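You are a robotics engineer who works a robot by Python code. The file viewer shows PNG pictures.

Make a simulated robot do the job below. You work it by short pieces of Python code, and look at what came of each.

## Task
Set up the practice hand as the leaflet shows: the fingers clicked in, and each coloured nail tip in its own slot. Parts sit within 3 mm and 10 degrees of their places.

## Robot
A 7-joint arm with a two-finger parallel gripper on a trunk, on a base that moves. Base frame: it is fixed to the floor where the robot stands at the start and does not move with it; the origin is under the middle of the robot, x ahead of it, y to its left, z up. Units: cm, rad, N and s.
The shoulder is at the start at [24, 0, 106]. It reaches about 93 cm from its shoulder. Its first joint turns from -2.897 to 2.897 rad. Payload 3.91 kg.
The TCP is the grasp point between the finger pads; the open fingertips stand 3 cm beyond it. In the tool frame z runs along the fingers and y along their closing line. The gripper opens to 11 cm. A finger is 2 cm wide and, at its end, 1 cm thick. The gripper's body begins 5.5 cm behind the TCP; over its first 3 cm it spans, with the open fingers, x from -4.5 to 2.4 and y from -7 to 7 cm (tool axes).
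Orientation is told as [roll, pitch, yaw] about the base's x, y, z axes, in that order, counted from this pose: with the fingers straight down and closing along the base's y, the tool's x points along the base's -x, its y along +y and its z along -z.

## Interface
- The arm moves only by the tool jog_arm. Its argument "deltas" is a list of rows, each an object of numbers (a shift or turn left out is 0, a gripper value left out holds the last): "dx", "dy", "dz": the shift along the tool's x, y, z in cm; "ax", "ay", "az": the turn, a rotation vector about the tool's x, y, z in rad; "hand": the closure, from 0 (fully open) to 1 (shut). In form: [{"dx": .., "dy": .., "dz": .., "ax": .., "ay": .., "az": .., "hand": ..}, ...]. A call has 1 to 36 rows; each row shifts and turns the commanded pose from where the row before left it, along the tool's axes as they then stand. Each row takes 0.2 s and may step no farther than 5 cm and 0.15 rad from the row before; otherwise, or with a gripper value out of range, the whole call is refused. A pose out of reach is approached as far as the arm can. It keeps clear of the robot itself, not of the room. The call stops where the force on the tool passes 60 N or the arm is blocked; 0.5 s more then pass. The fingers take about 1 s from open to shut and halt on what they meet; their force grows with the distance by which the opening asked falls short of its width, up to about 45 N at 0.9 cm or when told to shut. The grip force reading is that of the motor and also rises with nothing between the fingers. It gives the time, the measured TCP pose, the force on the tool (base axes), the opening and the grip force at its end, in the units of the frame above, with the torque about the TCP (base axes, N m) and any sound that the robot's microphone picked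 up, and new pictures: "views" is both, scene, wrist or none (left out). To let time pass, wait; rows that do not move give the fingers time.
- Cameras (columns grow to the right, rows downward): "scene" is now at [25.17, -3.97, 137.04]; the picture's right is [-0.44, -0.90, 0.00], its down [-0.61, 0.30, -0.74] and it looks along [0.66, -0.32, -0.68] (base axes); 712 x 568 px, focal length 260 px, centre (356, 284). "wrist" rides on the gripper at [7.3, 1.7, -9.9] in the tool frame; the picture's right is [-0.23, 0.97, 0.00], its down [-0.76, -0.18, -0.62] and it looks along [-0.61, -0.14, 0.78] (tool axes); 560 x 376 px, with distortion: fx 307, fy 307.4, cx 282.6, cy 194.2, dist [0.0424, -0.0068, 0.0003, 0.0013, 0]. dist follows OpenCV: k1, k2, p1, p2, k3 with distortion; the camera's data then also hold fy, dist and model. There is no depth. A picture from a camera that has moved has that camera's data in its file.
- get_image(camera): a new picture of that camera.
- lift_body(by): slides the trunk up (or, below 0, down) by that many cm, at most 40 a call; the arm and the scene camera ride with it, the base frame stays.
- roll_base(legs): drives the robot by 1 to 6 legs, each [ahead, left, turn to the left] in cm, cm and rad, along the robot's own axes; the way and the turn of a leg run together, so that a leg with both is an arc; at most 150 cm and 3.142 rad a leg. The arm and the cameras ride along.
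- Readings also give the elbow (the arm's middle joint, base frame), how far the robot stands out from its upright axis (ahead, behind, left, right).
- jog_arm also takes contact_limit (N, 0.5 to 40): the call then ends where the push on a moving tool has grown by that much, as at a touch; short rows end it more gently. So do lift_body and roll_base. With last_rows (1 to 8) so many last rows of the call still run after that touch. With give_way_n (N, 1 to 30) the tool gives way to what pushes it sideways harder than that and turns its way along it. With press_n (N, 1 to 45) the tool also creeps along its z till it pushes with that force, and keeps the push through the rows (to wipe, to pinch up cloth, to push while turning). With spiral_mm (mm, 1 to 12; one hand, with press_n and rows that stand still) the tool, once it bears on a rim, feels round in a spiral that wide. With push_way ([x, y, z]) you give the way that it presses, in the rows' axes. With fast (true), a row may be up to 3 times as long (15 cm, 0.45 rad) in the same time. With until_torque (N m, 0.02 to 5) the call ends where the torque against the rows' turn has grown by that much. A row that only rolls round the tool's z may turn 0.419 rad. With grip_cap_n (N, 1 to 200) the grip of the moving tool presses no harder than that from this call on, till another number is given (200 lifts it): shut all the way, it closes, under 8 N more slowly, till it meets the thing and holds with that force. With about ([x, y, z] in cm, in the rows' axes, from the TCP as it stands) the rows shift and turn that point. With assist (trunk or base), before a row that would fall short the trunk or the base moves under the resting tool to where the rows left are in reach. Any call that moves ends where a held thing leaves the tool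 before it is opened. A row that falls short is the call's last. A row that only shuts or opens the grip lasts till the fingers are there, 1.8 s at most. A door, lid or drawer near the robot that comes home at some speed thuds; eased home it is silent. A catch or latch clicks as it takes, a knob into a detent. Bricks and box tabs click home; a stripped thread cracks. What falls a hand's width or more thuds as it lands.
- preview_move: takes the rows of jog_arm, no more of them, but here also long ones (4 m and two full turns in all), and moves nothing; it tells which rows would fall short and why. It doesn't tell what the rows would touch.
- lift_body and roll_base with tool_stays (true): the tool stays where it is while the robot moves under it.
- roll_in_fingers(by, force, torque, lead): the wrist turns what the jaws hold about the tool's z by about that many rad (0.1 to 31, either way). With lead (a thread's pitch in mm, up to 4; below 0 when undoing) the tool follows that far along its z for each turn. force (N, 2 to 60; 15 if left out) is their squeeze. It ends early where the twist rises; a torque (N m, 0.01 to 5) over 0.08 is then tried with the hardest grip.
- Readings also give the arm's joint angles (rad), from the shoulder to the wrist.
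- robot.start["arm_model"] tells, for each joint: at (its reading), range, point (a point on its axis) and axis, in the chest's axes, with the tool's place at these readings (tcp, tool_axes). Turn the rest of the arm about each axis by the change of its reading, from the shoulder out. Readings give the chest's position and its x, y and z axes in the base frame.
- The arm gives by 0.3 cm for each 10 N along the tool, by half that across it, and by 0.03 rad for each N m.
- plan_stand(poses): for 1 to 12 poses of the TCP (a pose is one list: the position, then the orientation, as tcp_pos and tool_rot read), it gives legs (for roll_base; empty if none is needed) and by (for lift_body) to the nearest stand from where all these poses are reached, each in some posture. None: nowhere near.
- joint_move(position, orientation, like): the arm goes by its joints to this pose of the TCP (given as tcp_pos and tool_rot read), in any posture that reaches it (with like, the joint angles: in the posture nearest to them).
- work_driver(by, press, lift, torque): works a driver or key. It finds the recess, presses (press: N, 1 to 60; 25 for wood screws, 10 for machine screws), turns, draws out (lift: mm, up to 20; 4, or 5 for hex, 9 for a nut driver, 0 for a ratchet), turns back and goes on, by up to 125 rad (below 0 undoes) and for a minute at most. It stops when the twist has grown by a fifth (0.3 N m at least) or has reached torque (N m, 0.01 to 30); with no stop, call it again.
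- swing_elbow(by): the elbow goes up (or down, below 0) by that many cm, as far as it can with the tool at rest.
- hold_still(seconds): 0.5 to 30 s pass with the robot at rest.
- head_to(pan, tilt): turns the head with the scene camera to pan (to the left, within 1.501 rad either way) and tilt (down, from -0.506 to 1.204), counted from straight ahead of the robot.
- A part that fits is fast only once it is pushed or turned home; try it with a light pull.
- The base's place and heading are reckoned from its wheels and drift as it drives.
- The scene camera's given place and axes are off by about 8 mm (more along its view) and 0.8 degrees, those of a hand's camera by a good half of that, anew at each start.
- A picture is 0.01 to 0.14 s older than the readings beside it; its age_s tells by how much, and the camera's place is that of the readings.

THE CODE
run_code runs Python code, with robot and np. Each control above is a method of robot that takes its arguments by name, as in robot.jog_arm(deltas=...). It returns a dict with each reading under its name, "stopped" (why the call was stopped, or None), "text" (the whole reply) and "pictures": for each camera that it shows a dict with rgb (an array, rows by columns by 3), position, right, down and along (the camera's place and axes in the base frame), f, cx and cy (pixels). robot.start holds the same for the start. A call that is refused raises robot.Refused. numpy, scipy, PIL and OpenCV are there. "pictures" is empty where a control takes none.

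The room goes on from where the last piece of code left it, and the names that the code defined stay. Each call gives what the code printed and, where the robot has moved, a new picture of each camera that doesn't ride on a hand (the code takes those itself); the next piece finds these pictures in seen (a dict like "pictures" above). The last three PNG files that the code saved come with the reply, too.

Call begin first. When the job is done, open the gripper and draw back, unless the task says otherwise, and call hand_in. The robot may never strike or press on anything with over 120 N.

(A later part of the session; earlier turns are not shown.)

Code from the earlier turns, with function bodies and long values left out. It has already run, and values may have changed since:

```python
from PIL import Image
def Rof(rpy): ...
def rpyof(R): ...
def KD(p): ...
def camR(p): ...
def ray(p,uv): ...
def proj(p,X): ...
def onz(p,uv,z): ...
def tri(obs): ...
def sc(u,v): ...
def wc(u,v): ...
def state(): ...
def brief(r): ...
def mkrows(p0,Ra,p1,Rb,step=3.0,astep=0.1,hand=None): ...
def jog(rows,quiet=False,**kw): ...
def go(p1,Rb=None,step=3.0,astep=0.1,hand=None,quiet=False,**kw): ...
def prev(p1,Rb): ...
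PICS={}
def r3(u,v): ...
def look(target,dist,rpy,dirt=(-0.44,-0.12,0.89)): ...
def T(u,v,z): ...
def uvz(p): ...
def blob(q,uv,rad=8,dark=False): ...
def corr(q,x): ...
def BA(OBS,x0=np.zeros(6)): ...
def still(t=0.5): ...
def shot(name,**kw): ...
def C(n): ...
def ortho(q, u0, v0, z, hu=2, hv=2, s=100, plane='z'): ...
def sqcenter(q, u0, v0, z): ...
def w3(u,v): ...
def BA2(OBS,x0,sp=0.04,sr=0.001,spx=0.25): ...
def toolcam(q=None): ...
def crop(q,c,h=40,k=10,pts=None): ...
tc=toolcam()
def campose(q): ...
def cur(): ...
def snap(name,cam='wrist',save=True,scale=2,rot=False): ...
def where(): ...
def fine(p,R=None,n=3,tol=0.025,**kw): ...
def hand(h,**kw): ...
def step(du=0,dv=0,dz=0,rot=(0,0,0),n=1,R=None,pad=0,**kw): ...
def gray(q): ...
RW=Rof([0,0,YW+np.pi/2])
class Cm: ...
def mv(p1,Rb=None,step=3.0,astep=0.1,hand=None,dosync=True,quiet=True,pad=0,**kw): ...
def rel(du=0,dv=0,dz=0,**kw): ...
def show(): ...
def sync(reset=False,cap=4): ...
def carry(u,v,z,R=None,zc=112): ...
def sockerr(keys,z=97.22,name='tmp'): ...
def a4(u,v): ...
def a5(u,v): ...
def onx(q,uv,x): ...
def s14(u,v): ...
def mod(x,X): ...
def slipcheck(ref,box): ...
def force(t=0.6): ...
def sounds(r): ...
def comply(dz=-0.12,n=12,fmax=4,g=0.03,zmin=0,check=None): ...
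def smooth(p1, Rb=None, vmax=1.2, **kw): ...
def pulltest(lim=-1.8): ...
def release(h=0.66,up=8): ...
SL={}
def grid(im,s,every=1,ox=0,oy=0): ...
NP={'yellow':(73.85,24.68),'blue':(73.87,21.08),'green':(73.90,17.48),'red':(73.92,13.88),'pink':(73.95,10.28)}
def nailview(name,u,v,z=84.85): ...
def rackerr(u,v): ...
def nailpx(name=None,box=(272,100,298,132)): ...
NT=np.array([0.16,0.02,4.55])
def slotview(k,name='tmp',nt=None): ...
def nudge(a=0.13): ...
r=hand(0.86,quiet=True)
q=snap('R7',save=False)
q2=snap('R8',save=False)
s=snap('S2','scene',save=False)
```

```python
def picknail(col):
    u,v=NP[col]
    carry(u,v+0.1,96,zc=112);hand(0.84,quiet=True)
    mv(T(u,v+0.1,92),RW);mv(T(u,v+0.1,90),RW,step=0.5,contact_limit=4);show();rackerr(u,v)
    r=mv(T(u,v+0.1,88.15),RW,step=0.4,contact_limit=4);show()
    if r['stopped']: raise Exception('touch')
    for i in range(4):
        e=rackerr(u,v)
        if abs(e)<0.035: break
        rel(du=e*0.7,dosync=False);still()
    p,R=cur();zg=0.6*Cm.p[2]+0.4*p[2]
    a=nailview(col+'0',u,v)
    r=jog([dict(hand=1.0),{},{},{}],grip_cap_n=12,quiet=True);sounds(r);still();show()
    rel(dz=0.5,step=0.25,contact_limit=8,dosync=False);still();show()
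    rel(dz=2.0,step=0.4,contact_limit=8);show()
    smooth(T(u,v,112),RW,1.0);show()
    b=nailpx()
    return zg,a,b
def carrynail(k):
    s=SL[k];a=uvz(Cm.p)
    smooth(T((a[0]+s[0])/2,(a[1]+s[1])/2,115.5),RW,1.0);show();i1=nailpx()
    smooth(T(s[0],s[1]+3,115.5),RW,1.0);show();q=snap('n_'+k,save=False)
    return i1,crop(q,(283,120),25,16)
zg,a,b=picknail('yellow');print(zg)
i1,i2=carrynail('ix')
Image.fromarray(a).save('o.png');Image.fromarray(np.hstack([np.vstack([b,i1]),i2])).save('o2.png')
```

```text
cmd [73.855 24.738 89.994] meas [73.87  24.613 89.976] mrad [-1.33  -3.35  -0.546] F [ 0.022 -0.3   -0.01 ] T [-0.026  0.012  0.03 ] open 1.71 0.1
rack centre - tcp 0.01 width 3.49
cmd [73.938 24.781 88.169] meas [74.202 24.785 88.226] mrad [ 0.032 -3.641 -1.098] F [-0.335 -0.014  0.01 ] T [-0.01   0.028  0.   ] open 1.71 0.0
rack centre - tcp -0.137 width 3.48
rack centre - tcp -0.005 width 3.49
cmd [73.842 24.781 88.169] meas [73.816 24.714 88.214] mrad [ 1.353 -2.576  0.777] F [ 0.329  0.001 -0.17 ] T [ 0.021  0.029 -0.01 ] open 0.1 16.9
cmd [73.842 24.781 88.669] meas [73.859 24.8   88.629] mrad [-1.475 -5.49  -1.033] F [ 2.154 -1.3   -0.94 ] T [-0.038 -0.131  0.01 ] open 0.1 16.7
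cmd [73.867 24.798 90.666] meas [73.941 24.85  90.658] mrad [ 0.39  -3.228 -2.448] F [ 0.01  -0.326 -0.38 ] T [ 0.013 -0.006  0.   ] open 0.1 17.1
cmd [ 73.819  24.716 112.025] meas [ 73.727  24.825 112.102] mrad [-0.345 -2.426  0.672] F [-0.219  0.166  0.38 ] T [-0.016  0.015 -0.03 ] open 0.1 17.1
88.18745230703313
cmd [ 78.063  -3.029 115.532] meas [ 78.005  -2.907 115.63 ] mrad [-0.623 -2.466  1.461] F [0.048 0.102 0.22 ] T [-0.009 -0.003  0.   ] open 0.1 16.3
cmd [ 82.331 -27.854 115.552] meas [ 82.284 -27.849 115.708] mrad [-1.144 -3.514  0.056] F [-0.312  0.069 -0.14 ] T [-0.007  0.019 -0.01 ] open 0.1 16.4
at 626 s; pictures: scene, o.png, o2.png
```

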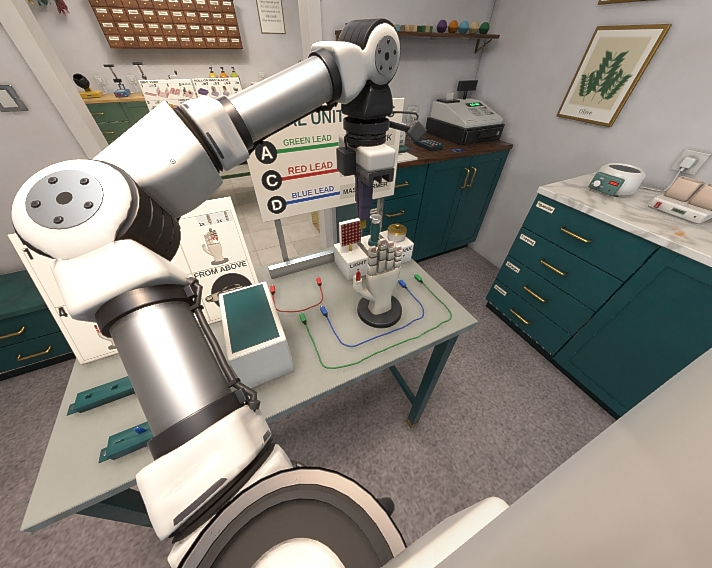

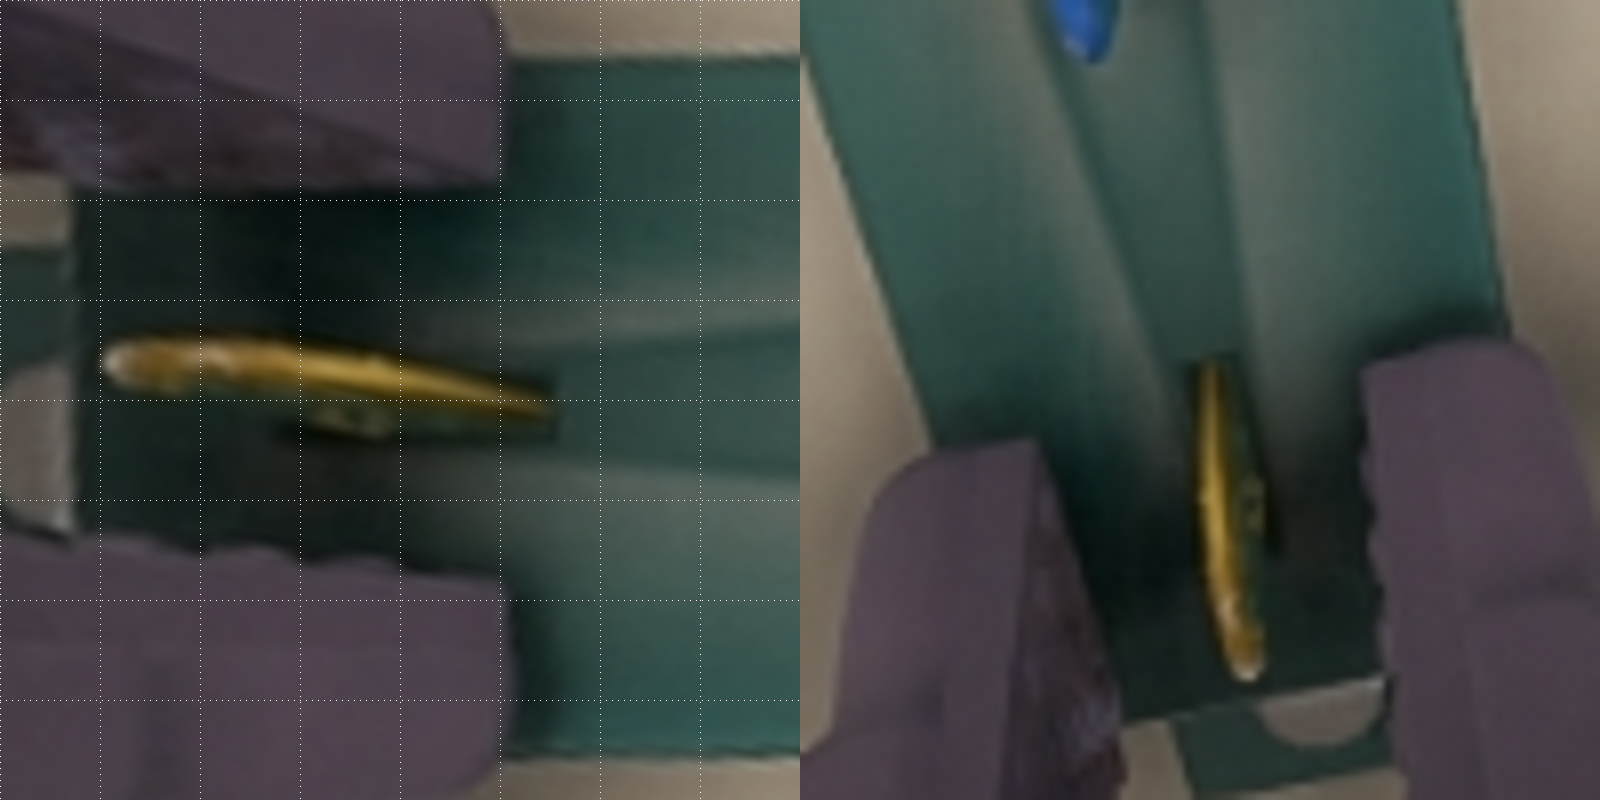

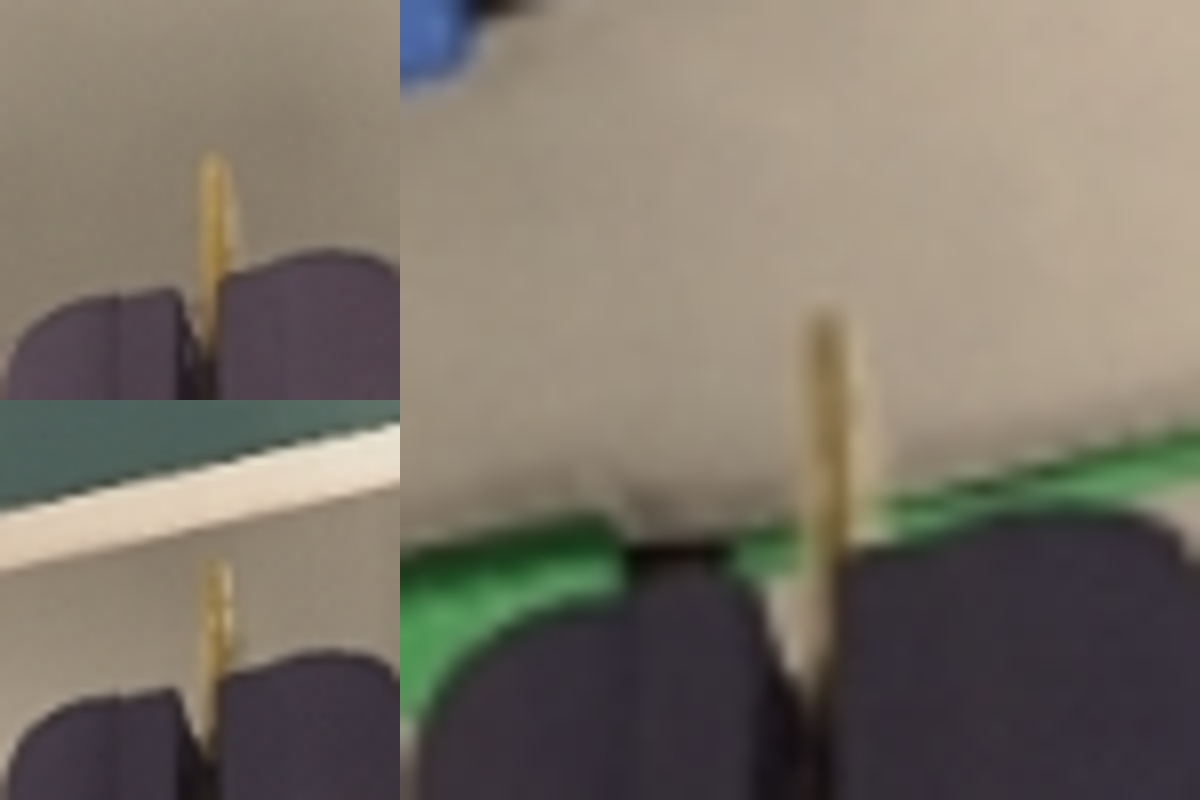

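```python
def setNT(cx,cy,zg):
    global NT
    c=(258+cx/16-.5,95+cy/16-.5); X=onz(tc,c,zg-83.19); NT=X-[0.61,0.015,0]; print('NT',NT)
def slotfit(k,name='tmp'):
    # fit the near half of the dark slot; returns slot - tip (u,v)
    q=PICS[name];s=SL[k];N=uvz(q['tcp']+q['R']@NT);S=100
    g=ortho(C(name),N[0],N[1],s[2],0.8,1.6,S).astype(float).mean(2)
    best=None
    for dy in range(-35,36):
        for dx in range(-45,46):
            y,x=80+dy,160+dx+68
            i=g[y-15:y+15,x-45:x]
            o=np.r_[g[y+18:y+27,x-45:x].ravel(),g[y-15:y+15,x+3:x+14].ravel(),g[y-25:y-18,x-35:x].ravel()]
            sc=(o.mean()-i.mean())/(o.mean()+i.mean())
            if best is None or sc>best[0]: best=(sc,dy,dx)
    e=np.array([-best[1],-best[2]])/S; print('slot - tip (seen)',e,'score',round(best[0],2)); return e
setNT(428,312,zg)
k='ix';s=SL[k]
smooth(T(s[0],s[1]+NT[0],s[2]+NT[2]+3.5),RW,0.8,contact_limit=3);show();a=slotview(k);e=slotfit(k)
rel(e[0]*0.8,e[1]*0.8,-1.3,step=0.25,dosync=False,contact_limit=3);still();show();b=slotview(k);e=slotfit(k)
Image.fromarray(np.vstack([a,b])).save('o.png')
```

```text
NT [-0.016 -0.004  4.997]
cmd [ 82.307 -30.831 112.254] meas [ 82.188 -30.711 112.394] mrad [-0.255 -3.605  0.038] F [ 0.049 -0.078 -0.14 ] T [0.   0.   0.02] open 0.1 16.8
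tip [ 82.209 -30.696 107.397] above slot 3.69 slot - tip (reported) [ 0.138 -0.159]
slot - tip (seen) [0.06 0.01] score 0.27
cmd [ 82.355 -30.823 110.954] meas [ 82.238 -30.829 111.078] mrad [-0.885 -2.936 -0.886] F [ 0.129 -0.241 -0.06 ] T [-0.025 -0.02   0.01 ] open 0.1 16.9
tip [ 82.256 -30.817 106.081] above slot 2.37 slot - tip (reported) [ 0.091 -0.038]
slot - tip (seen) [ 0.09 -0.01] score 0.31
at 631 s; pictures: scene, o.png
```

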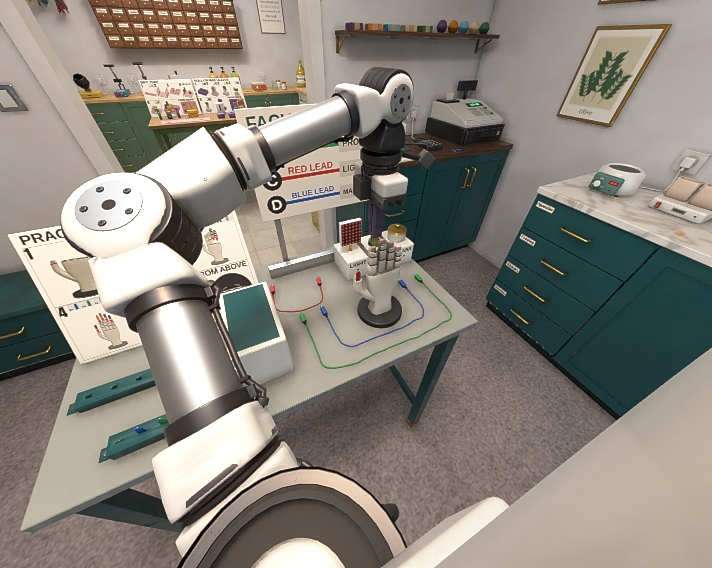

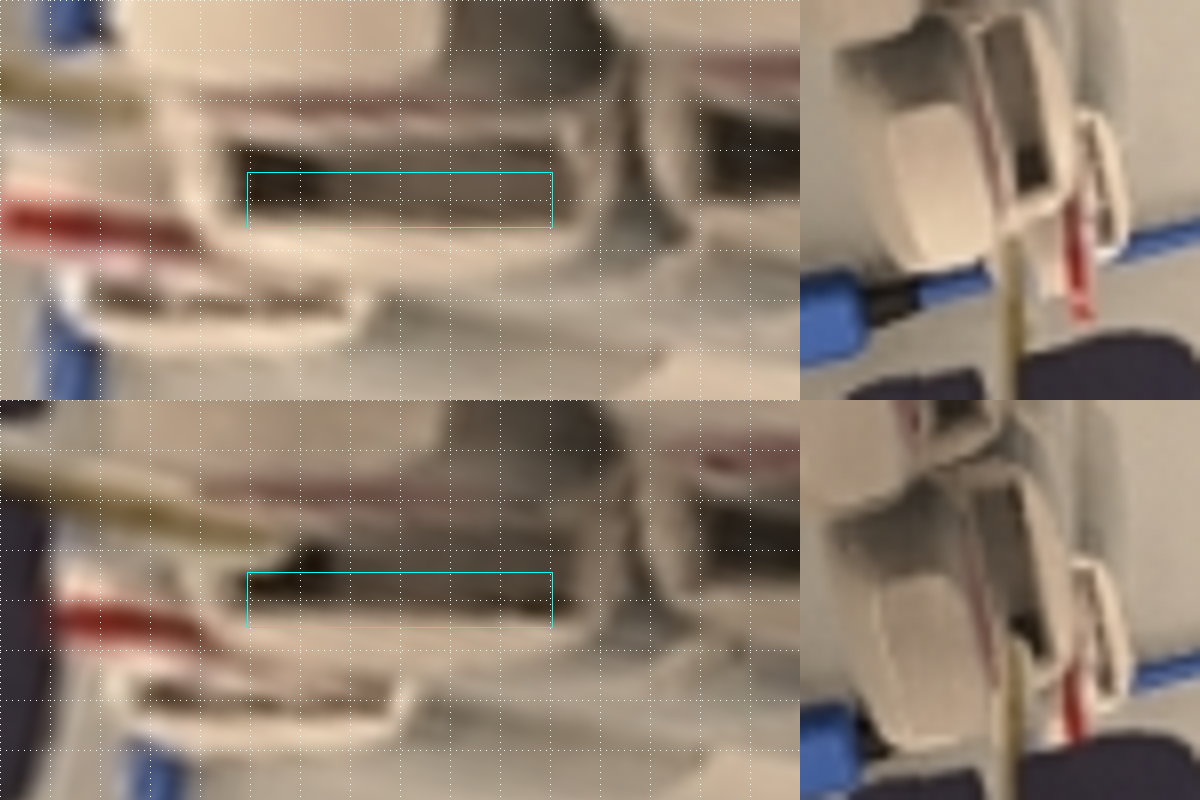

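```python
rel(e[0]*0.8,e[1]*0.8,-1.1,step=0.25,dosync=False,contact_limit=3);still();show();a=slotview(k);e=slotfit(k)
rel(e[0]*0.6,e[1]*0.6,-0.7,step=0.15,dosync=False,contact_limit=3);still();show();b=slotview(k);e=slotfit(k)
Image.fromarray(np.vstack([a,b])).save('o.png')
```

```text
cmd [ 82.427 -30.831 109.854] meas [ 82.367 -30.771 109.812] mrad [-0.251 -2.158 -0.313] F [-0.199  0.141  0.13 ] T [0. 0. 0.] open 0.1 16.7
tip [ 82.382 -30.756 104.814] above slot 1.1 slot - tip (reported) [-0.035 -0.099]
slot - tip (seen) [-0.07  0.  ] score 0.37
cmd [ 82.385 -30.831 109.154] meas [ 82.055 -30.7   109.235] mrad [-0.236 -4.065 -0.728] F [0.246 0.024 0.22 ] T [ 0.    0.   -0.01] open 0.1 17.3
tip [ 82.079 -30.685 104.238] above slot 0.53 slot - tip (reported) [ 0.268 -0.17 ]
slot - tip (seen) [ 0.08 -0.09] score 0.28
at 635 s; pictures: scene, o.png
```

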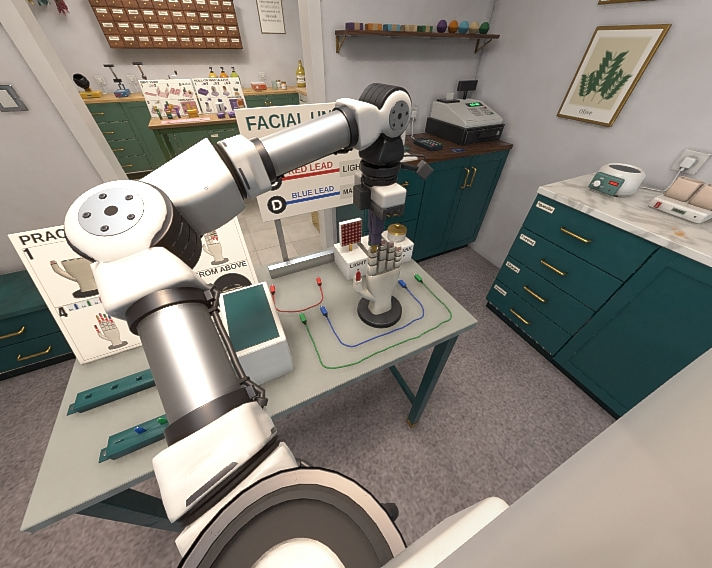

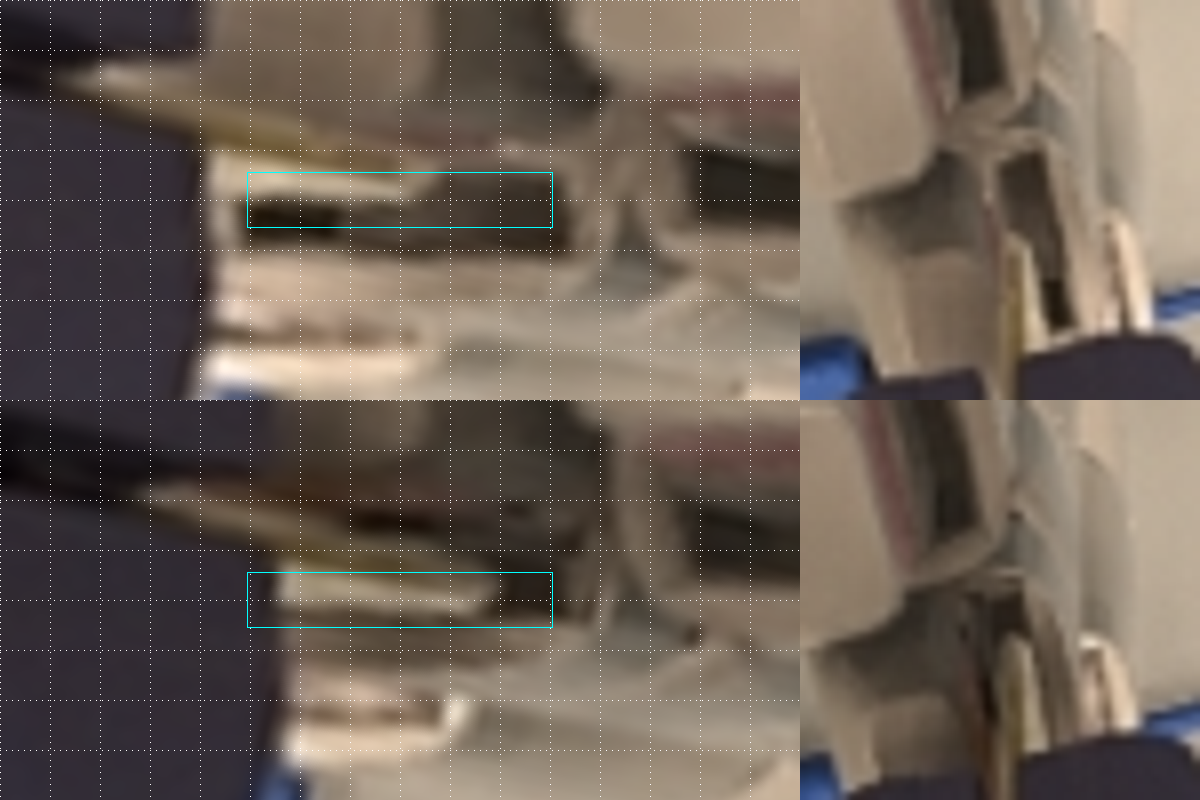

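```python
rel(0.03,-0.02,-0.1,dosync=False)
comply(dz=-0.1,n=16,fmax=2.0,zmin=107.3)
b=slotview(k);s_=snap('S2','scene',save=False)
Image.fromarray(np.hstack([b,crop(s_,proj(s_,T(*SL[k]))[0],20,10)])).save('o.png')
```

```text
cmd [ 82.415 -30.851 108.954] meas [ 82.23  -30.807 109.127] F [-0.295 -0.095 -0.2  ] open 0.1
cmd [ 82.415 -30.851 108.854] meas [ 82.359 -30.829 108.93 ] F [ 0.296 -0.085  0.34 ] open 0.1
cmd [ 82.415 -30.851 108.754] meas [ 82.323 -30.857 108.768] F [ 0.129 -0.124 -0.25 ] open 0.1
cmd [ 82.415 -30.851 108.654] meas [ 82.361 -30.91  108.736] F [-0.049 -0.071 -0.03 ] open 0.1
cmd [ 82.415 -30.851 108.554] meas [ 82.264 -30.872 108.655] F [-0.413  0.086  0.2  ] open 0.1
cmd [ 82.415 -30.851 108.454] meas [ 82.442 -30.839 108.598] F [-1.329  2.88   0.39 ] open 0.1
cmd [ 82.375 -30.771 108.354] meas [ 82.309 -30.811 108.364] F [0.353 1.741 0.19 ] open 0.1
cmd [ 82.375 -30.719 108.254] meas [ 82.167 -30.823 108.316] F [0.352 0.827 0.18 ] open 0.1
cmd [ 82.375 -30.694 108.154] meas [ 82.186 -30.748 108.153] F [-0.067  0.008  0.16 ] open 0.1
cmd [ 82.375 -30.694 108.054] meas [ 82.358 -30.925 107.967] F [-0.067  1.017  0.15 ] open 0.1
cmd [ 82.375 -30.664 107.954] meas [ 82.191 -30.84  108.005] F [-0.553  0.269  0.44 ] open 0.1
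cmd [ 82.359 -30.664 107.854] meas [ 82.182 -30.832 108.01 ] F [0.234 0.148 2.09 ] open 0.1
tip [ 82.201 -30.819 103.013] above slot -0.7 slot - tip (reported) [ 0.146 -0.036]
at 649 s; pictures: scene, o.png
```

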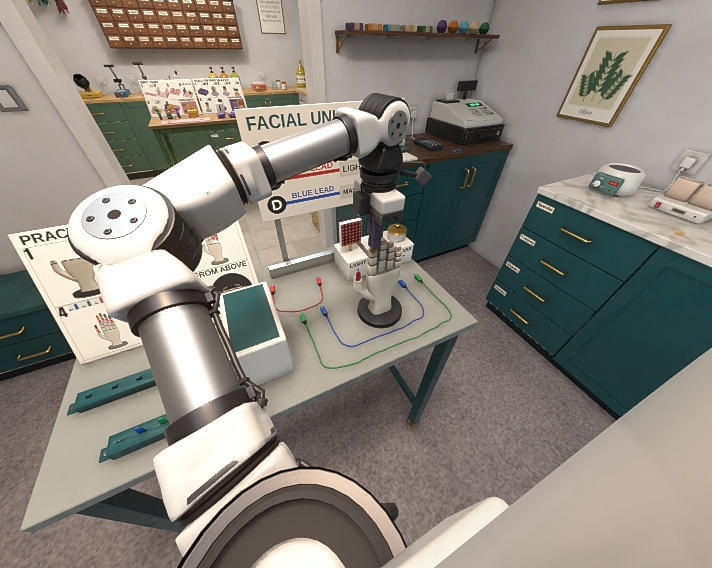

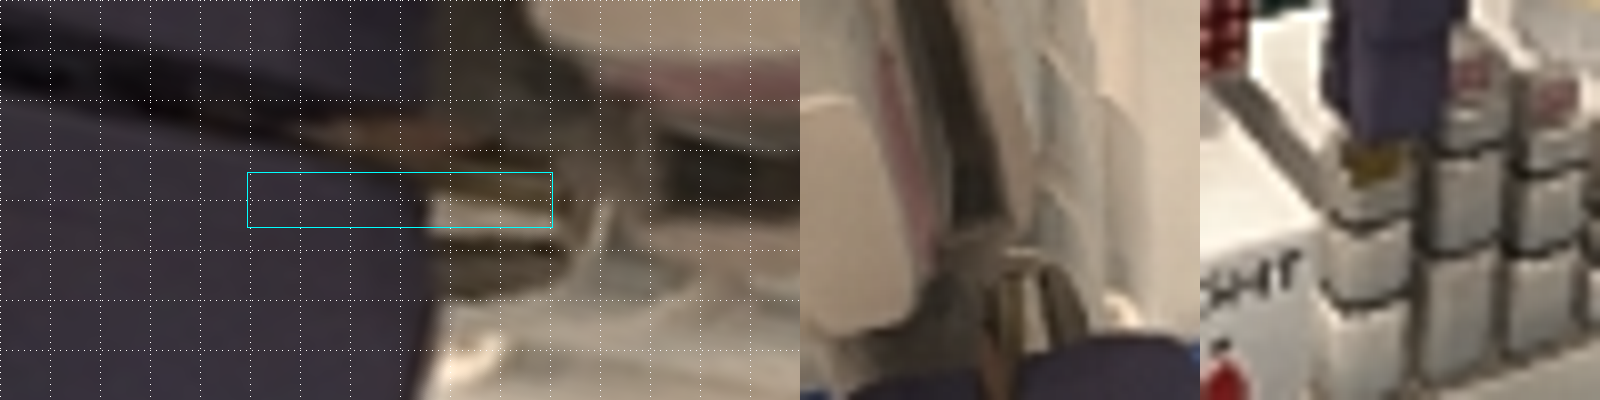

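```python
def seat_release(k):
    comply(dz=-0.08,n=3,fmax=3.5,zmin=Cm.p[2]-0.4)
    for i in range(4):
        rel(0,0,0.07,dosync=False);F=force()
        if F[2]<1.5: break
    print('before release',F)
    r=hand(0.86,quiet=True);sounds(r);sync(True);show()
    q=snap('tmp',save=False)
    rel(dz=2.5,step=0.5,contact_limit=4);q2=snap('tmp',save=False)
    a=uvz(Cm.p);smooth(T(a[0],a[1],116),RW,1.2)
    s=snap('S2','scene',save=False)
    return np.hstack([crop(q,(283,130),40,6),crop(q2,(283,110),40,6),crop(s,proj(s,T(82.3,-32,103))[0],30,8)])
Image.fromarray(seat_release('ix')).save('o3.png')
def carry(u,v,z,R=None,zc=116):
    R=RW if R is None else R
    a=uvz(Cm.p)
    if a[2]<zc-0.5: mv(T(a[0],a[1],zc),dosync=False)
    mv(T(u,v,zc),R,step=4); mv(T(u,v,z),R)
def picknail(col):
    u,v=NP[col]
    carry(u,v+0.1,96,zc=116);hand(0.84,quiet=True)
    mv(T(u,v+0.1,92),RW,step=1,contact_limit=4);mv(T(u,v+0.1,90),RW,step=0.5,contact_limit=4);show();rackerr(u,v)
    r=mv(T(u,v+0.1,88.15),RW,step=0.4,contact_limit=4);show()
    if r['stopped']: raise Exception('touch')
    for i in range(4):
        e=rackerr(u,v)
        if abs(e)<0.035: break
        rel(du=np.clip(e*0.7,-.15,.15),dosync=False);still()
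    p,R=cur();zg=0.6*Cm.p[2]+0.4*p[2]
    return zg,nailview(col+'0',u,v)
def liftnail(col):
    u,v=NP[col]
    r=jog([dict(hand=1.0),{},{},{}],grip_cap_n=12,quiet=True);sounds(r);still();show()
    rel(dz=0.5,step=0.25,contact_limit=8,dosync=False);still();show()
    rel(dz=2.0,step=0.4,contact_limit=8);show()
    smooth(T(u,v,114),RW,1.0);show()
    return nailpx()
zg,a=picknail('pink');print(zg)
Image.fromarray(a).save('o.png')
```

```text
cmd [ 82.359 -30.664 107.774] meas [ 82.165 -30.826 108.008] F [-0.084  0.384  4.89 ] open 0.1
before release [0.018 0.187 0.48 ]
cmd [ 82.167 -30.833 108.011] meas [ 82.167 -30.833 108.011] mrad [-0.416 -2.641  0.207] F [-0.058 -0.106  0.35 ] T [0.009 0.003 0.04 ] open 1.59 0.0
cmd [73.993 10.395 89.995] meas [74.124 10.441 89.98 ] mrad [-0.559 -2.166 -0.262] F [-0.218 -0.312 -0.27 ] T [-0.01   0.028 -0.01 ] open 1.78 0.0
rack centre - tcp -0.134 width 3.49
cmd [73.936 10.374 88.147] meas [73.895 10.356 88.136] mrad [-1.111 -2.577  0.648] F [ 0.19  -0.027  0.13 ] T [ 0.01  -0.028  0.   ] open 1.78 0.1
rack centre - tcp 0.035 width 3.49
88.14240798300179
at 672 s; pictures: scene, o3.png, o.png
```

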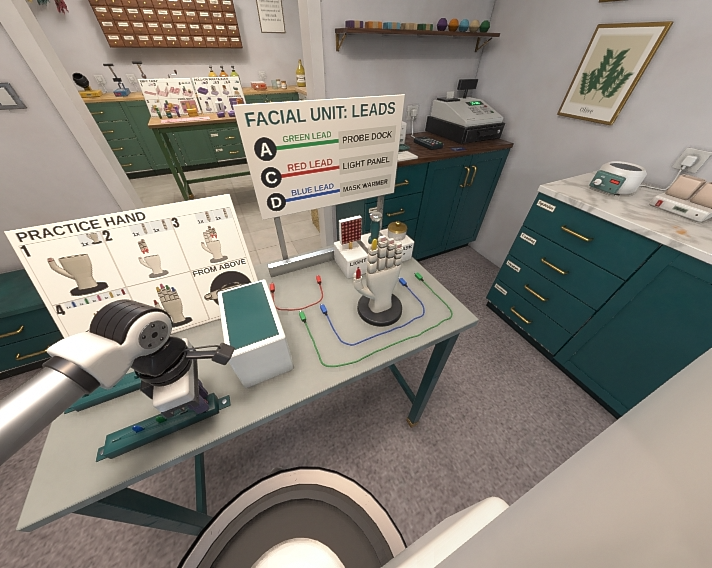

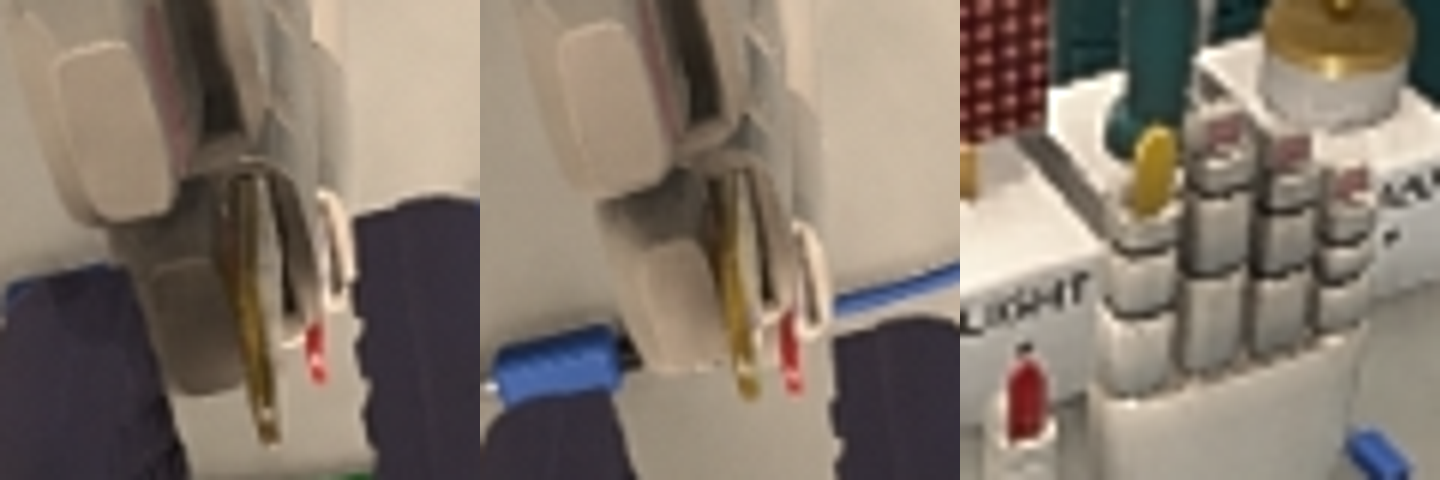

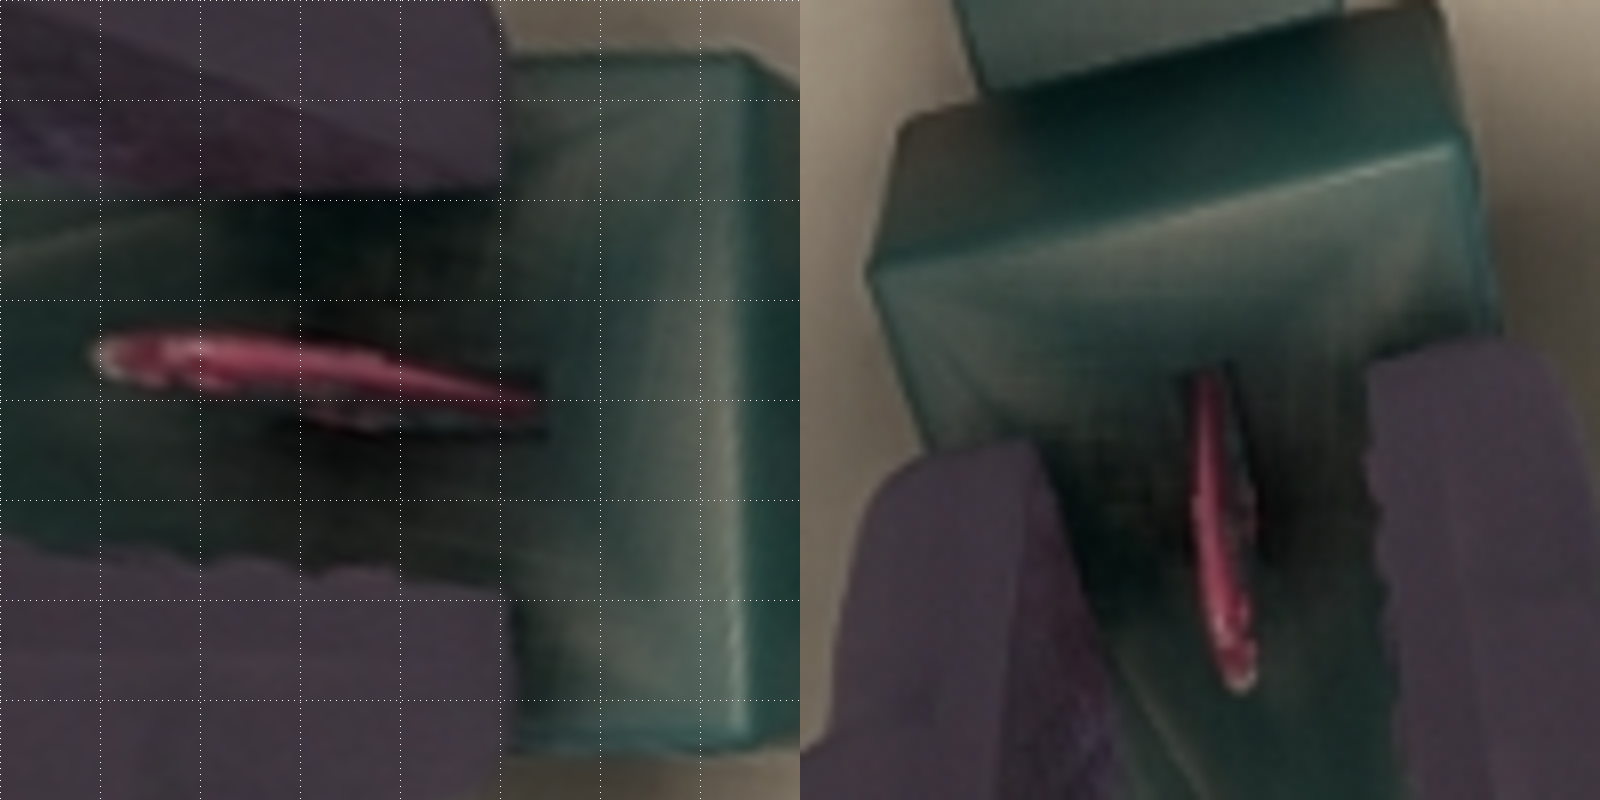

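```python
b=liftnail('pink');i1,i2=carrynail('mi')
Image.fromarray(np.hstack([np.vstack([b,i1]),i2])).save('o2.png')
```

```text
cmd [73.936 10.374 88.147] meas [73.895 10.366 88.137] mrad [-1.095 -2.878  0.714] F [-0.227  0.131 -0.22 ] T [-0.02   0.025  0.05 ] open 0.07 9.9
cmd [73.936 10.374 88.647] meas [73.979 10.358 88.683] mrad [-2.864 -2.433 -2.028] F [ 0.071 -1.355  0.14 ] T [-0.038 -0.013  0.01 ] open 0.07 10.9
cmd [73.957 10.394 90.624] meas [74.019 10.456 90.558] mrad [ 0.713 -1.776 -1.208] F [-0.146 -0.127  0.29 ] T [0.047 0.017 0.01 ] open 0.07 10.5
cmd [ 73.96  10.35 113.97] meas [ 73.99   10.561 113.881] mrad [ 0.586 -3.711  0.411] F [-0.296 -0.064  0.01 ] T [-0.006 -0.013  0.02 ] open 0.07 10.9
cmd [ 78.174 -11.36  115.522] meas [ 78.25  -11.31  115.588] mrad [-1.057 -3.394 -0.122] F [ 0.345 -0.429  0.04 ] T [0.   0.   0.01] open 0.07 10.5
cmd [ 82.306 -30.113 115.505] meas [ 82.209 -30.14  115.518] mrad [ 0.448 -2.832  0.393] F [-0.099  0.039  0.05 ] T [ 0.022 -0.003  0.02 ] open 0.07 10.0
at 699 s; pictures: scene, o2.png
```

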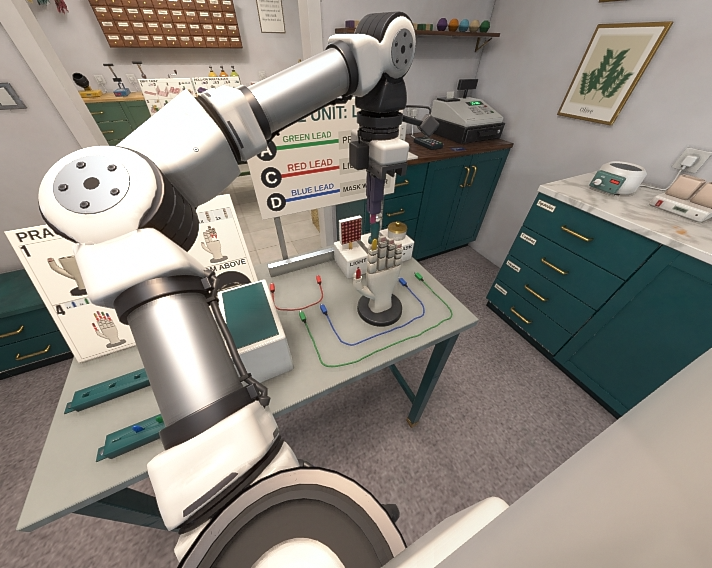

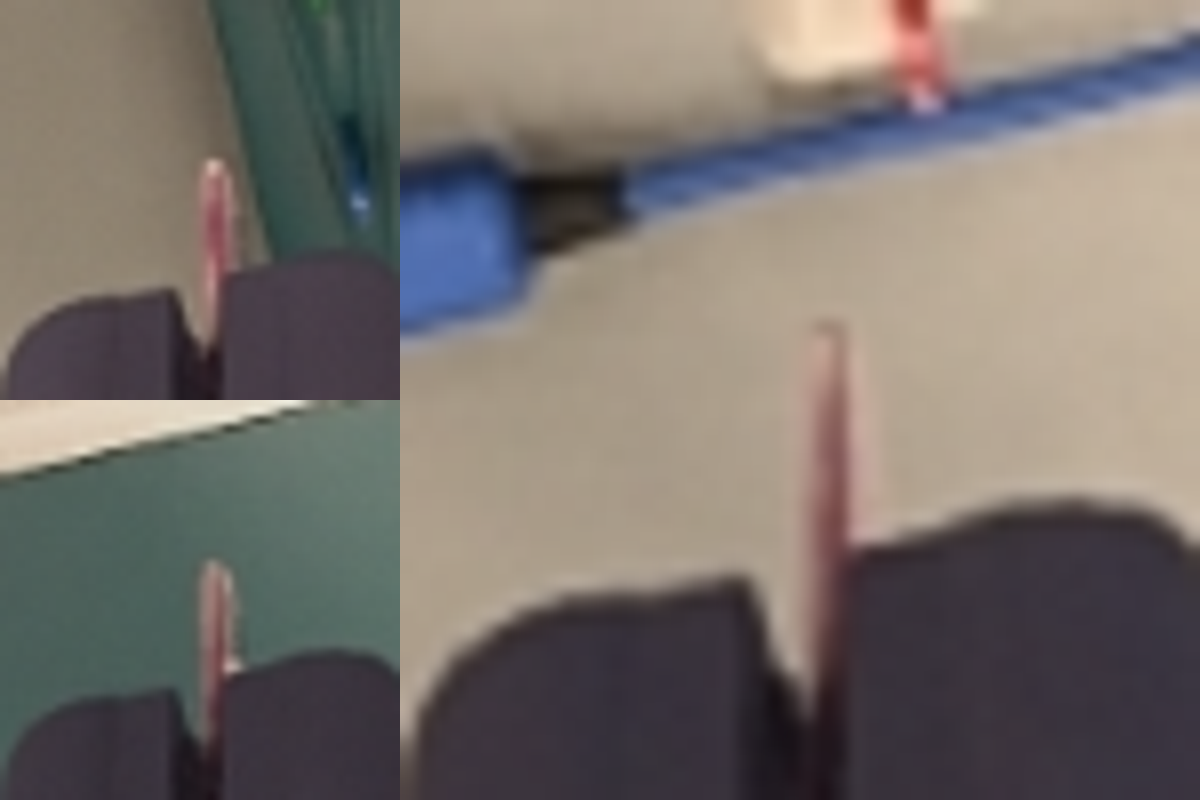

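```python
def approach(k):
    s=SL[k];ims=[]
    smooth(T(s[0]+0.03,s[1]+NT[0],115.3),RW,0.8)
    smooth(T(s[0]+0.03,s[1]+NT[0],s[2]+NT[2]+3.5),RW,0.8,contact_limit=3);show();ims.append(slotview(k));e=slotfit(k)
    for dz,g in [(-1.3,0.7),(-1.1,0.5),(-0.65,0.4)]:
        e=np.clip(e,-0.25,0.25)
        r=rel(e[0]*g,e[1]*g,dz,step=0.2,dosync=False,contact_limit=3);still();show();ims.append(slotview(k));e=slotfit(k)
        if r['stopped']: break
    Image.fromarray(np.vstack(ims)).resize((900,300*len(ims)),Image.LANCZOS).save('o.png');return e
setNT(430,320,zg);k='mi';e=approach(k)
```

```text
NT [-0.025  0.001  4.952]
cmd [ 82.368 -33.118 113.558] meas [ 82.367 -33.087 113.576] mrad [ 0.049 -3.064 -0.245] F [ 0.103  0.186 -0.04 ] T [-0.035  0.009  0.01 ] open 0.07 10.4
tip [ 82.381 -33.062 108.623] above slot 3.52 slot - tip (reported) [-0.044 -0.042]
slot - tip (seen) [ 0.   -0.03] score 0.3
cmd [ 82.368 -33.139 112.258] meas [ 82.228 -33.12  112.304] mrad [ 0.139 -1.563 -0.429] F [ 0.246 -0.241  0.17 ] T [ 0.013 -0.006  0.02 ] open 0.07 10.3
tip [ 82.235 -33.095 107.351] above slot 2.25 slot - tip (reported) [ 0.103 -0.009]
slot - tip (seen) [ 0.01 -0.08] score 0.3
cmd [ 82.373 -33.179 111.158] meas [ 82.34  -33.265 111.228] mrad [ 0.203 -3.954  0.5  ] F [-0.14  -0.114 -0.18 ] T [-0.003  0.009 -0.01 ] open 0.07 10.7
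tip [ 82.358 -33.239 106.276] above slot 1.18 slot - tip (reported) [-0.021  0.135]
slot - tip (seen) [-0.03  0.04] score 0.32
cmd [ 82.361 -33.163 110.508] meas [ 82.287 -33.02  110.517] mrad [ 0.273 -2.748  1.478] F [ 0.125  0.512 -0.11 ] T [ 0.019  0.007 -0.01 ] open 0.07 10.6
tip [ 82.299 -32.994 105.564] above slot 0.47 slot - tip (reported) [ 0.038 -0.11 ]
slot - tip (seen) [ 0.06 -0.09] score 0.34
at 709 s; pictures: scene, o.png
```

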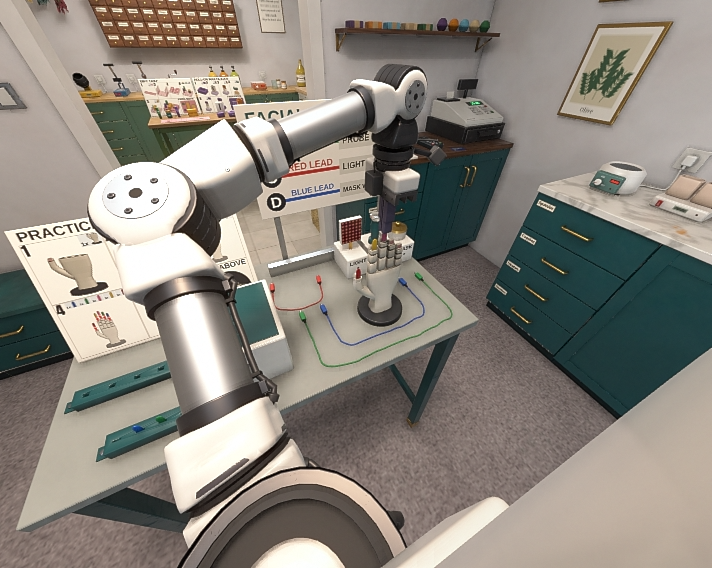

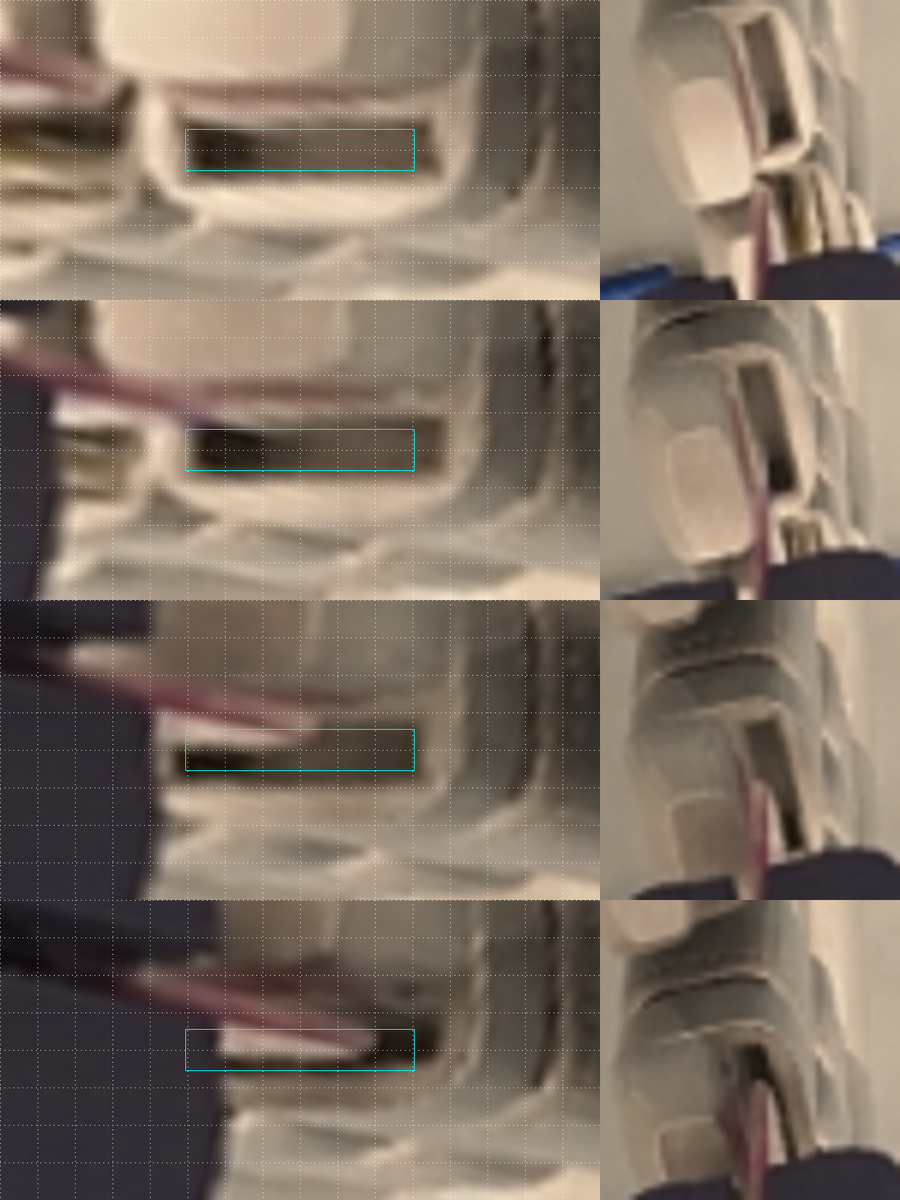

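```python
def insert(k,du=0,dv=0):
    rel(du,dv,-0.1,dosync=False)
    comply(dz=-0.1,n=17,fmax=2.0,zmin=SL[k][2]+NT[2]-1.3)
    b=slotview(k);s_=snap('S2','scene',save=False)
    Image.fromarray(np.hstack([b,crop(s_,proj(s_,T(*SL[k]))[0],20,10)])).save('o.png')
insert(k,0.02,0.0)
```

```text
cmd [ 82.381 -33.163 110.308] meas [ 82.359 -33.281 110.42 ] F [ 0.184 -0.009 -0.3  ] open 0.07
cmd [ 82.381 -33.163 110.208] meas [ 82.327 -33.14  110.445] F [-0.162  0.038  0.26 ] open 0.07
cmd [ 82.381 -33.163 110.108] meas [ 82.381 -33.178 110.295] F [ 0.059  0.191 -0.04 ] open 0.07
cmd [ 82.381 -33.163 110.008] meas [ 82.3   -33.202 110.153] F [-0.158  0.294  0.22 ] open 0.07
cmd [ 82.381 -33.163 109.908] meas [ 82.395 -33.27  110.172] F [-0.046 -0.346 -0.05 ] open 0.07
cmd [ 82.381 -33.163 109.808] meas [ 82.382 -33.276 110.12 ] F [-0.601 -0.13   1.35 ] open 0.07
cmd [ 82.363 -33.163 109.708] meas [ 82.372 -33.119 109.91 ] F [0.028 0.307 0.2  ] open 0.07
cmd [ 82.363 -33.163 109.608] meas [ 82.394 -33.147 109.864] F [-0.152  2.856  3.03 ] open 0.07
tip [ 82.41  -33.097 104.912] above slot -0.19 slot - tip (reported) [-0.072 -0.007]
at 718 s; pictures: scene, o.png
```

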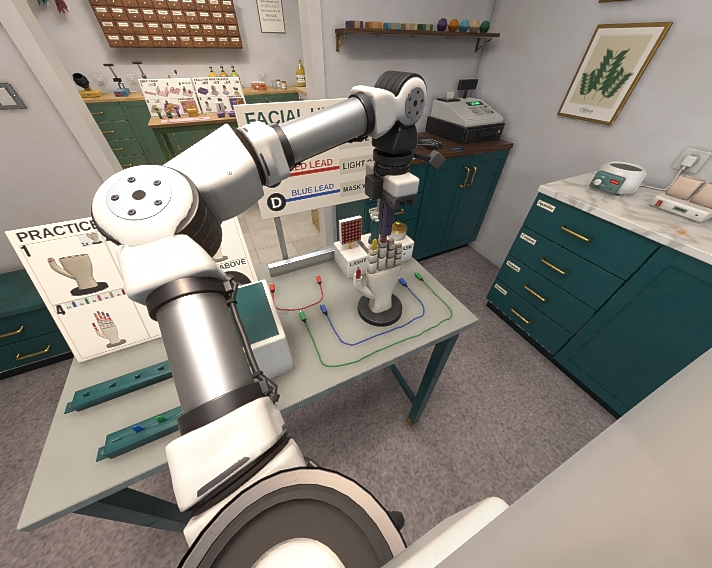

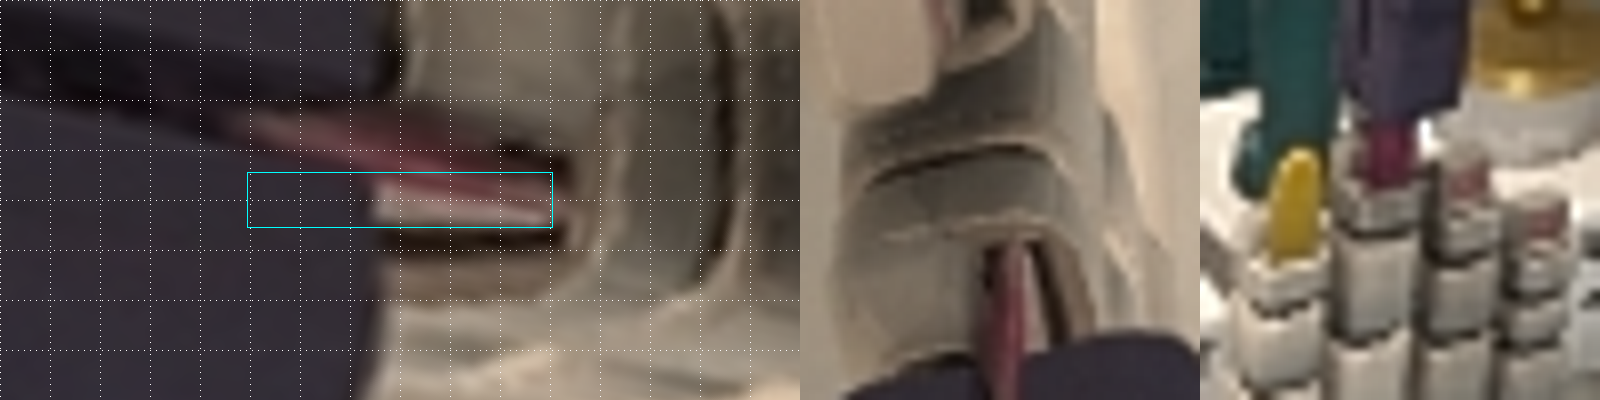

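```python
rel(0,0.1,0.06,dosync=False);print(force())
insert(k)
```

```text
[-0.402 -0.271 -0.1  ]
cmd [ 82.363 -33.063 109.468] meas [ 82.302 -33.057 109.41 ] F [-0.13  -0.408 -0.21 ] open 0.07
cmd [ 82.363 -33.063 109.368] meas [ 82.44  -33.278 109.376] F [ 0.087  0.35  -0.18 ] open 0.07
cmd [ 82.363 -33.063 109.268] meas [ 82.269 -33.118 109.31 ] F [-0.279 -0.259 -0.01 ] open 0.07
cmd [ 82.363 -33.063 109.168] meas [ 82.335 -33.101 109.165] F [-0.44  -0.816  2.05 ] open 0.07
tip [ 82.348 -33.089 104.213] above slot -0.89 slot - tip (reported) [-0.01  -0.015]
at 725 s; pictures: scene, o.png
```

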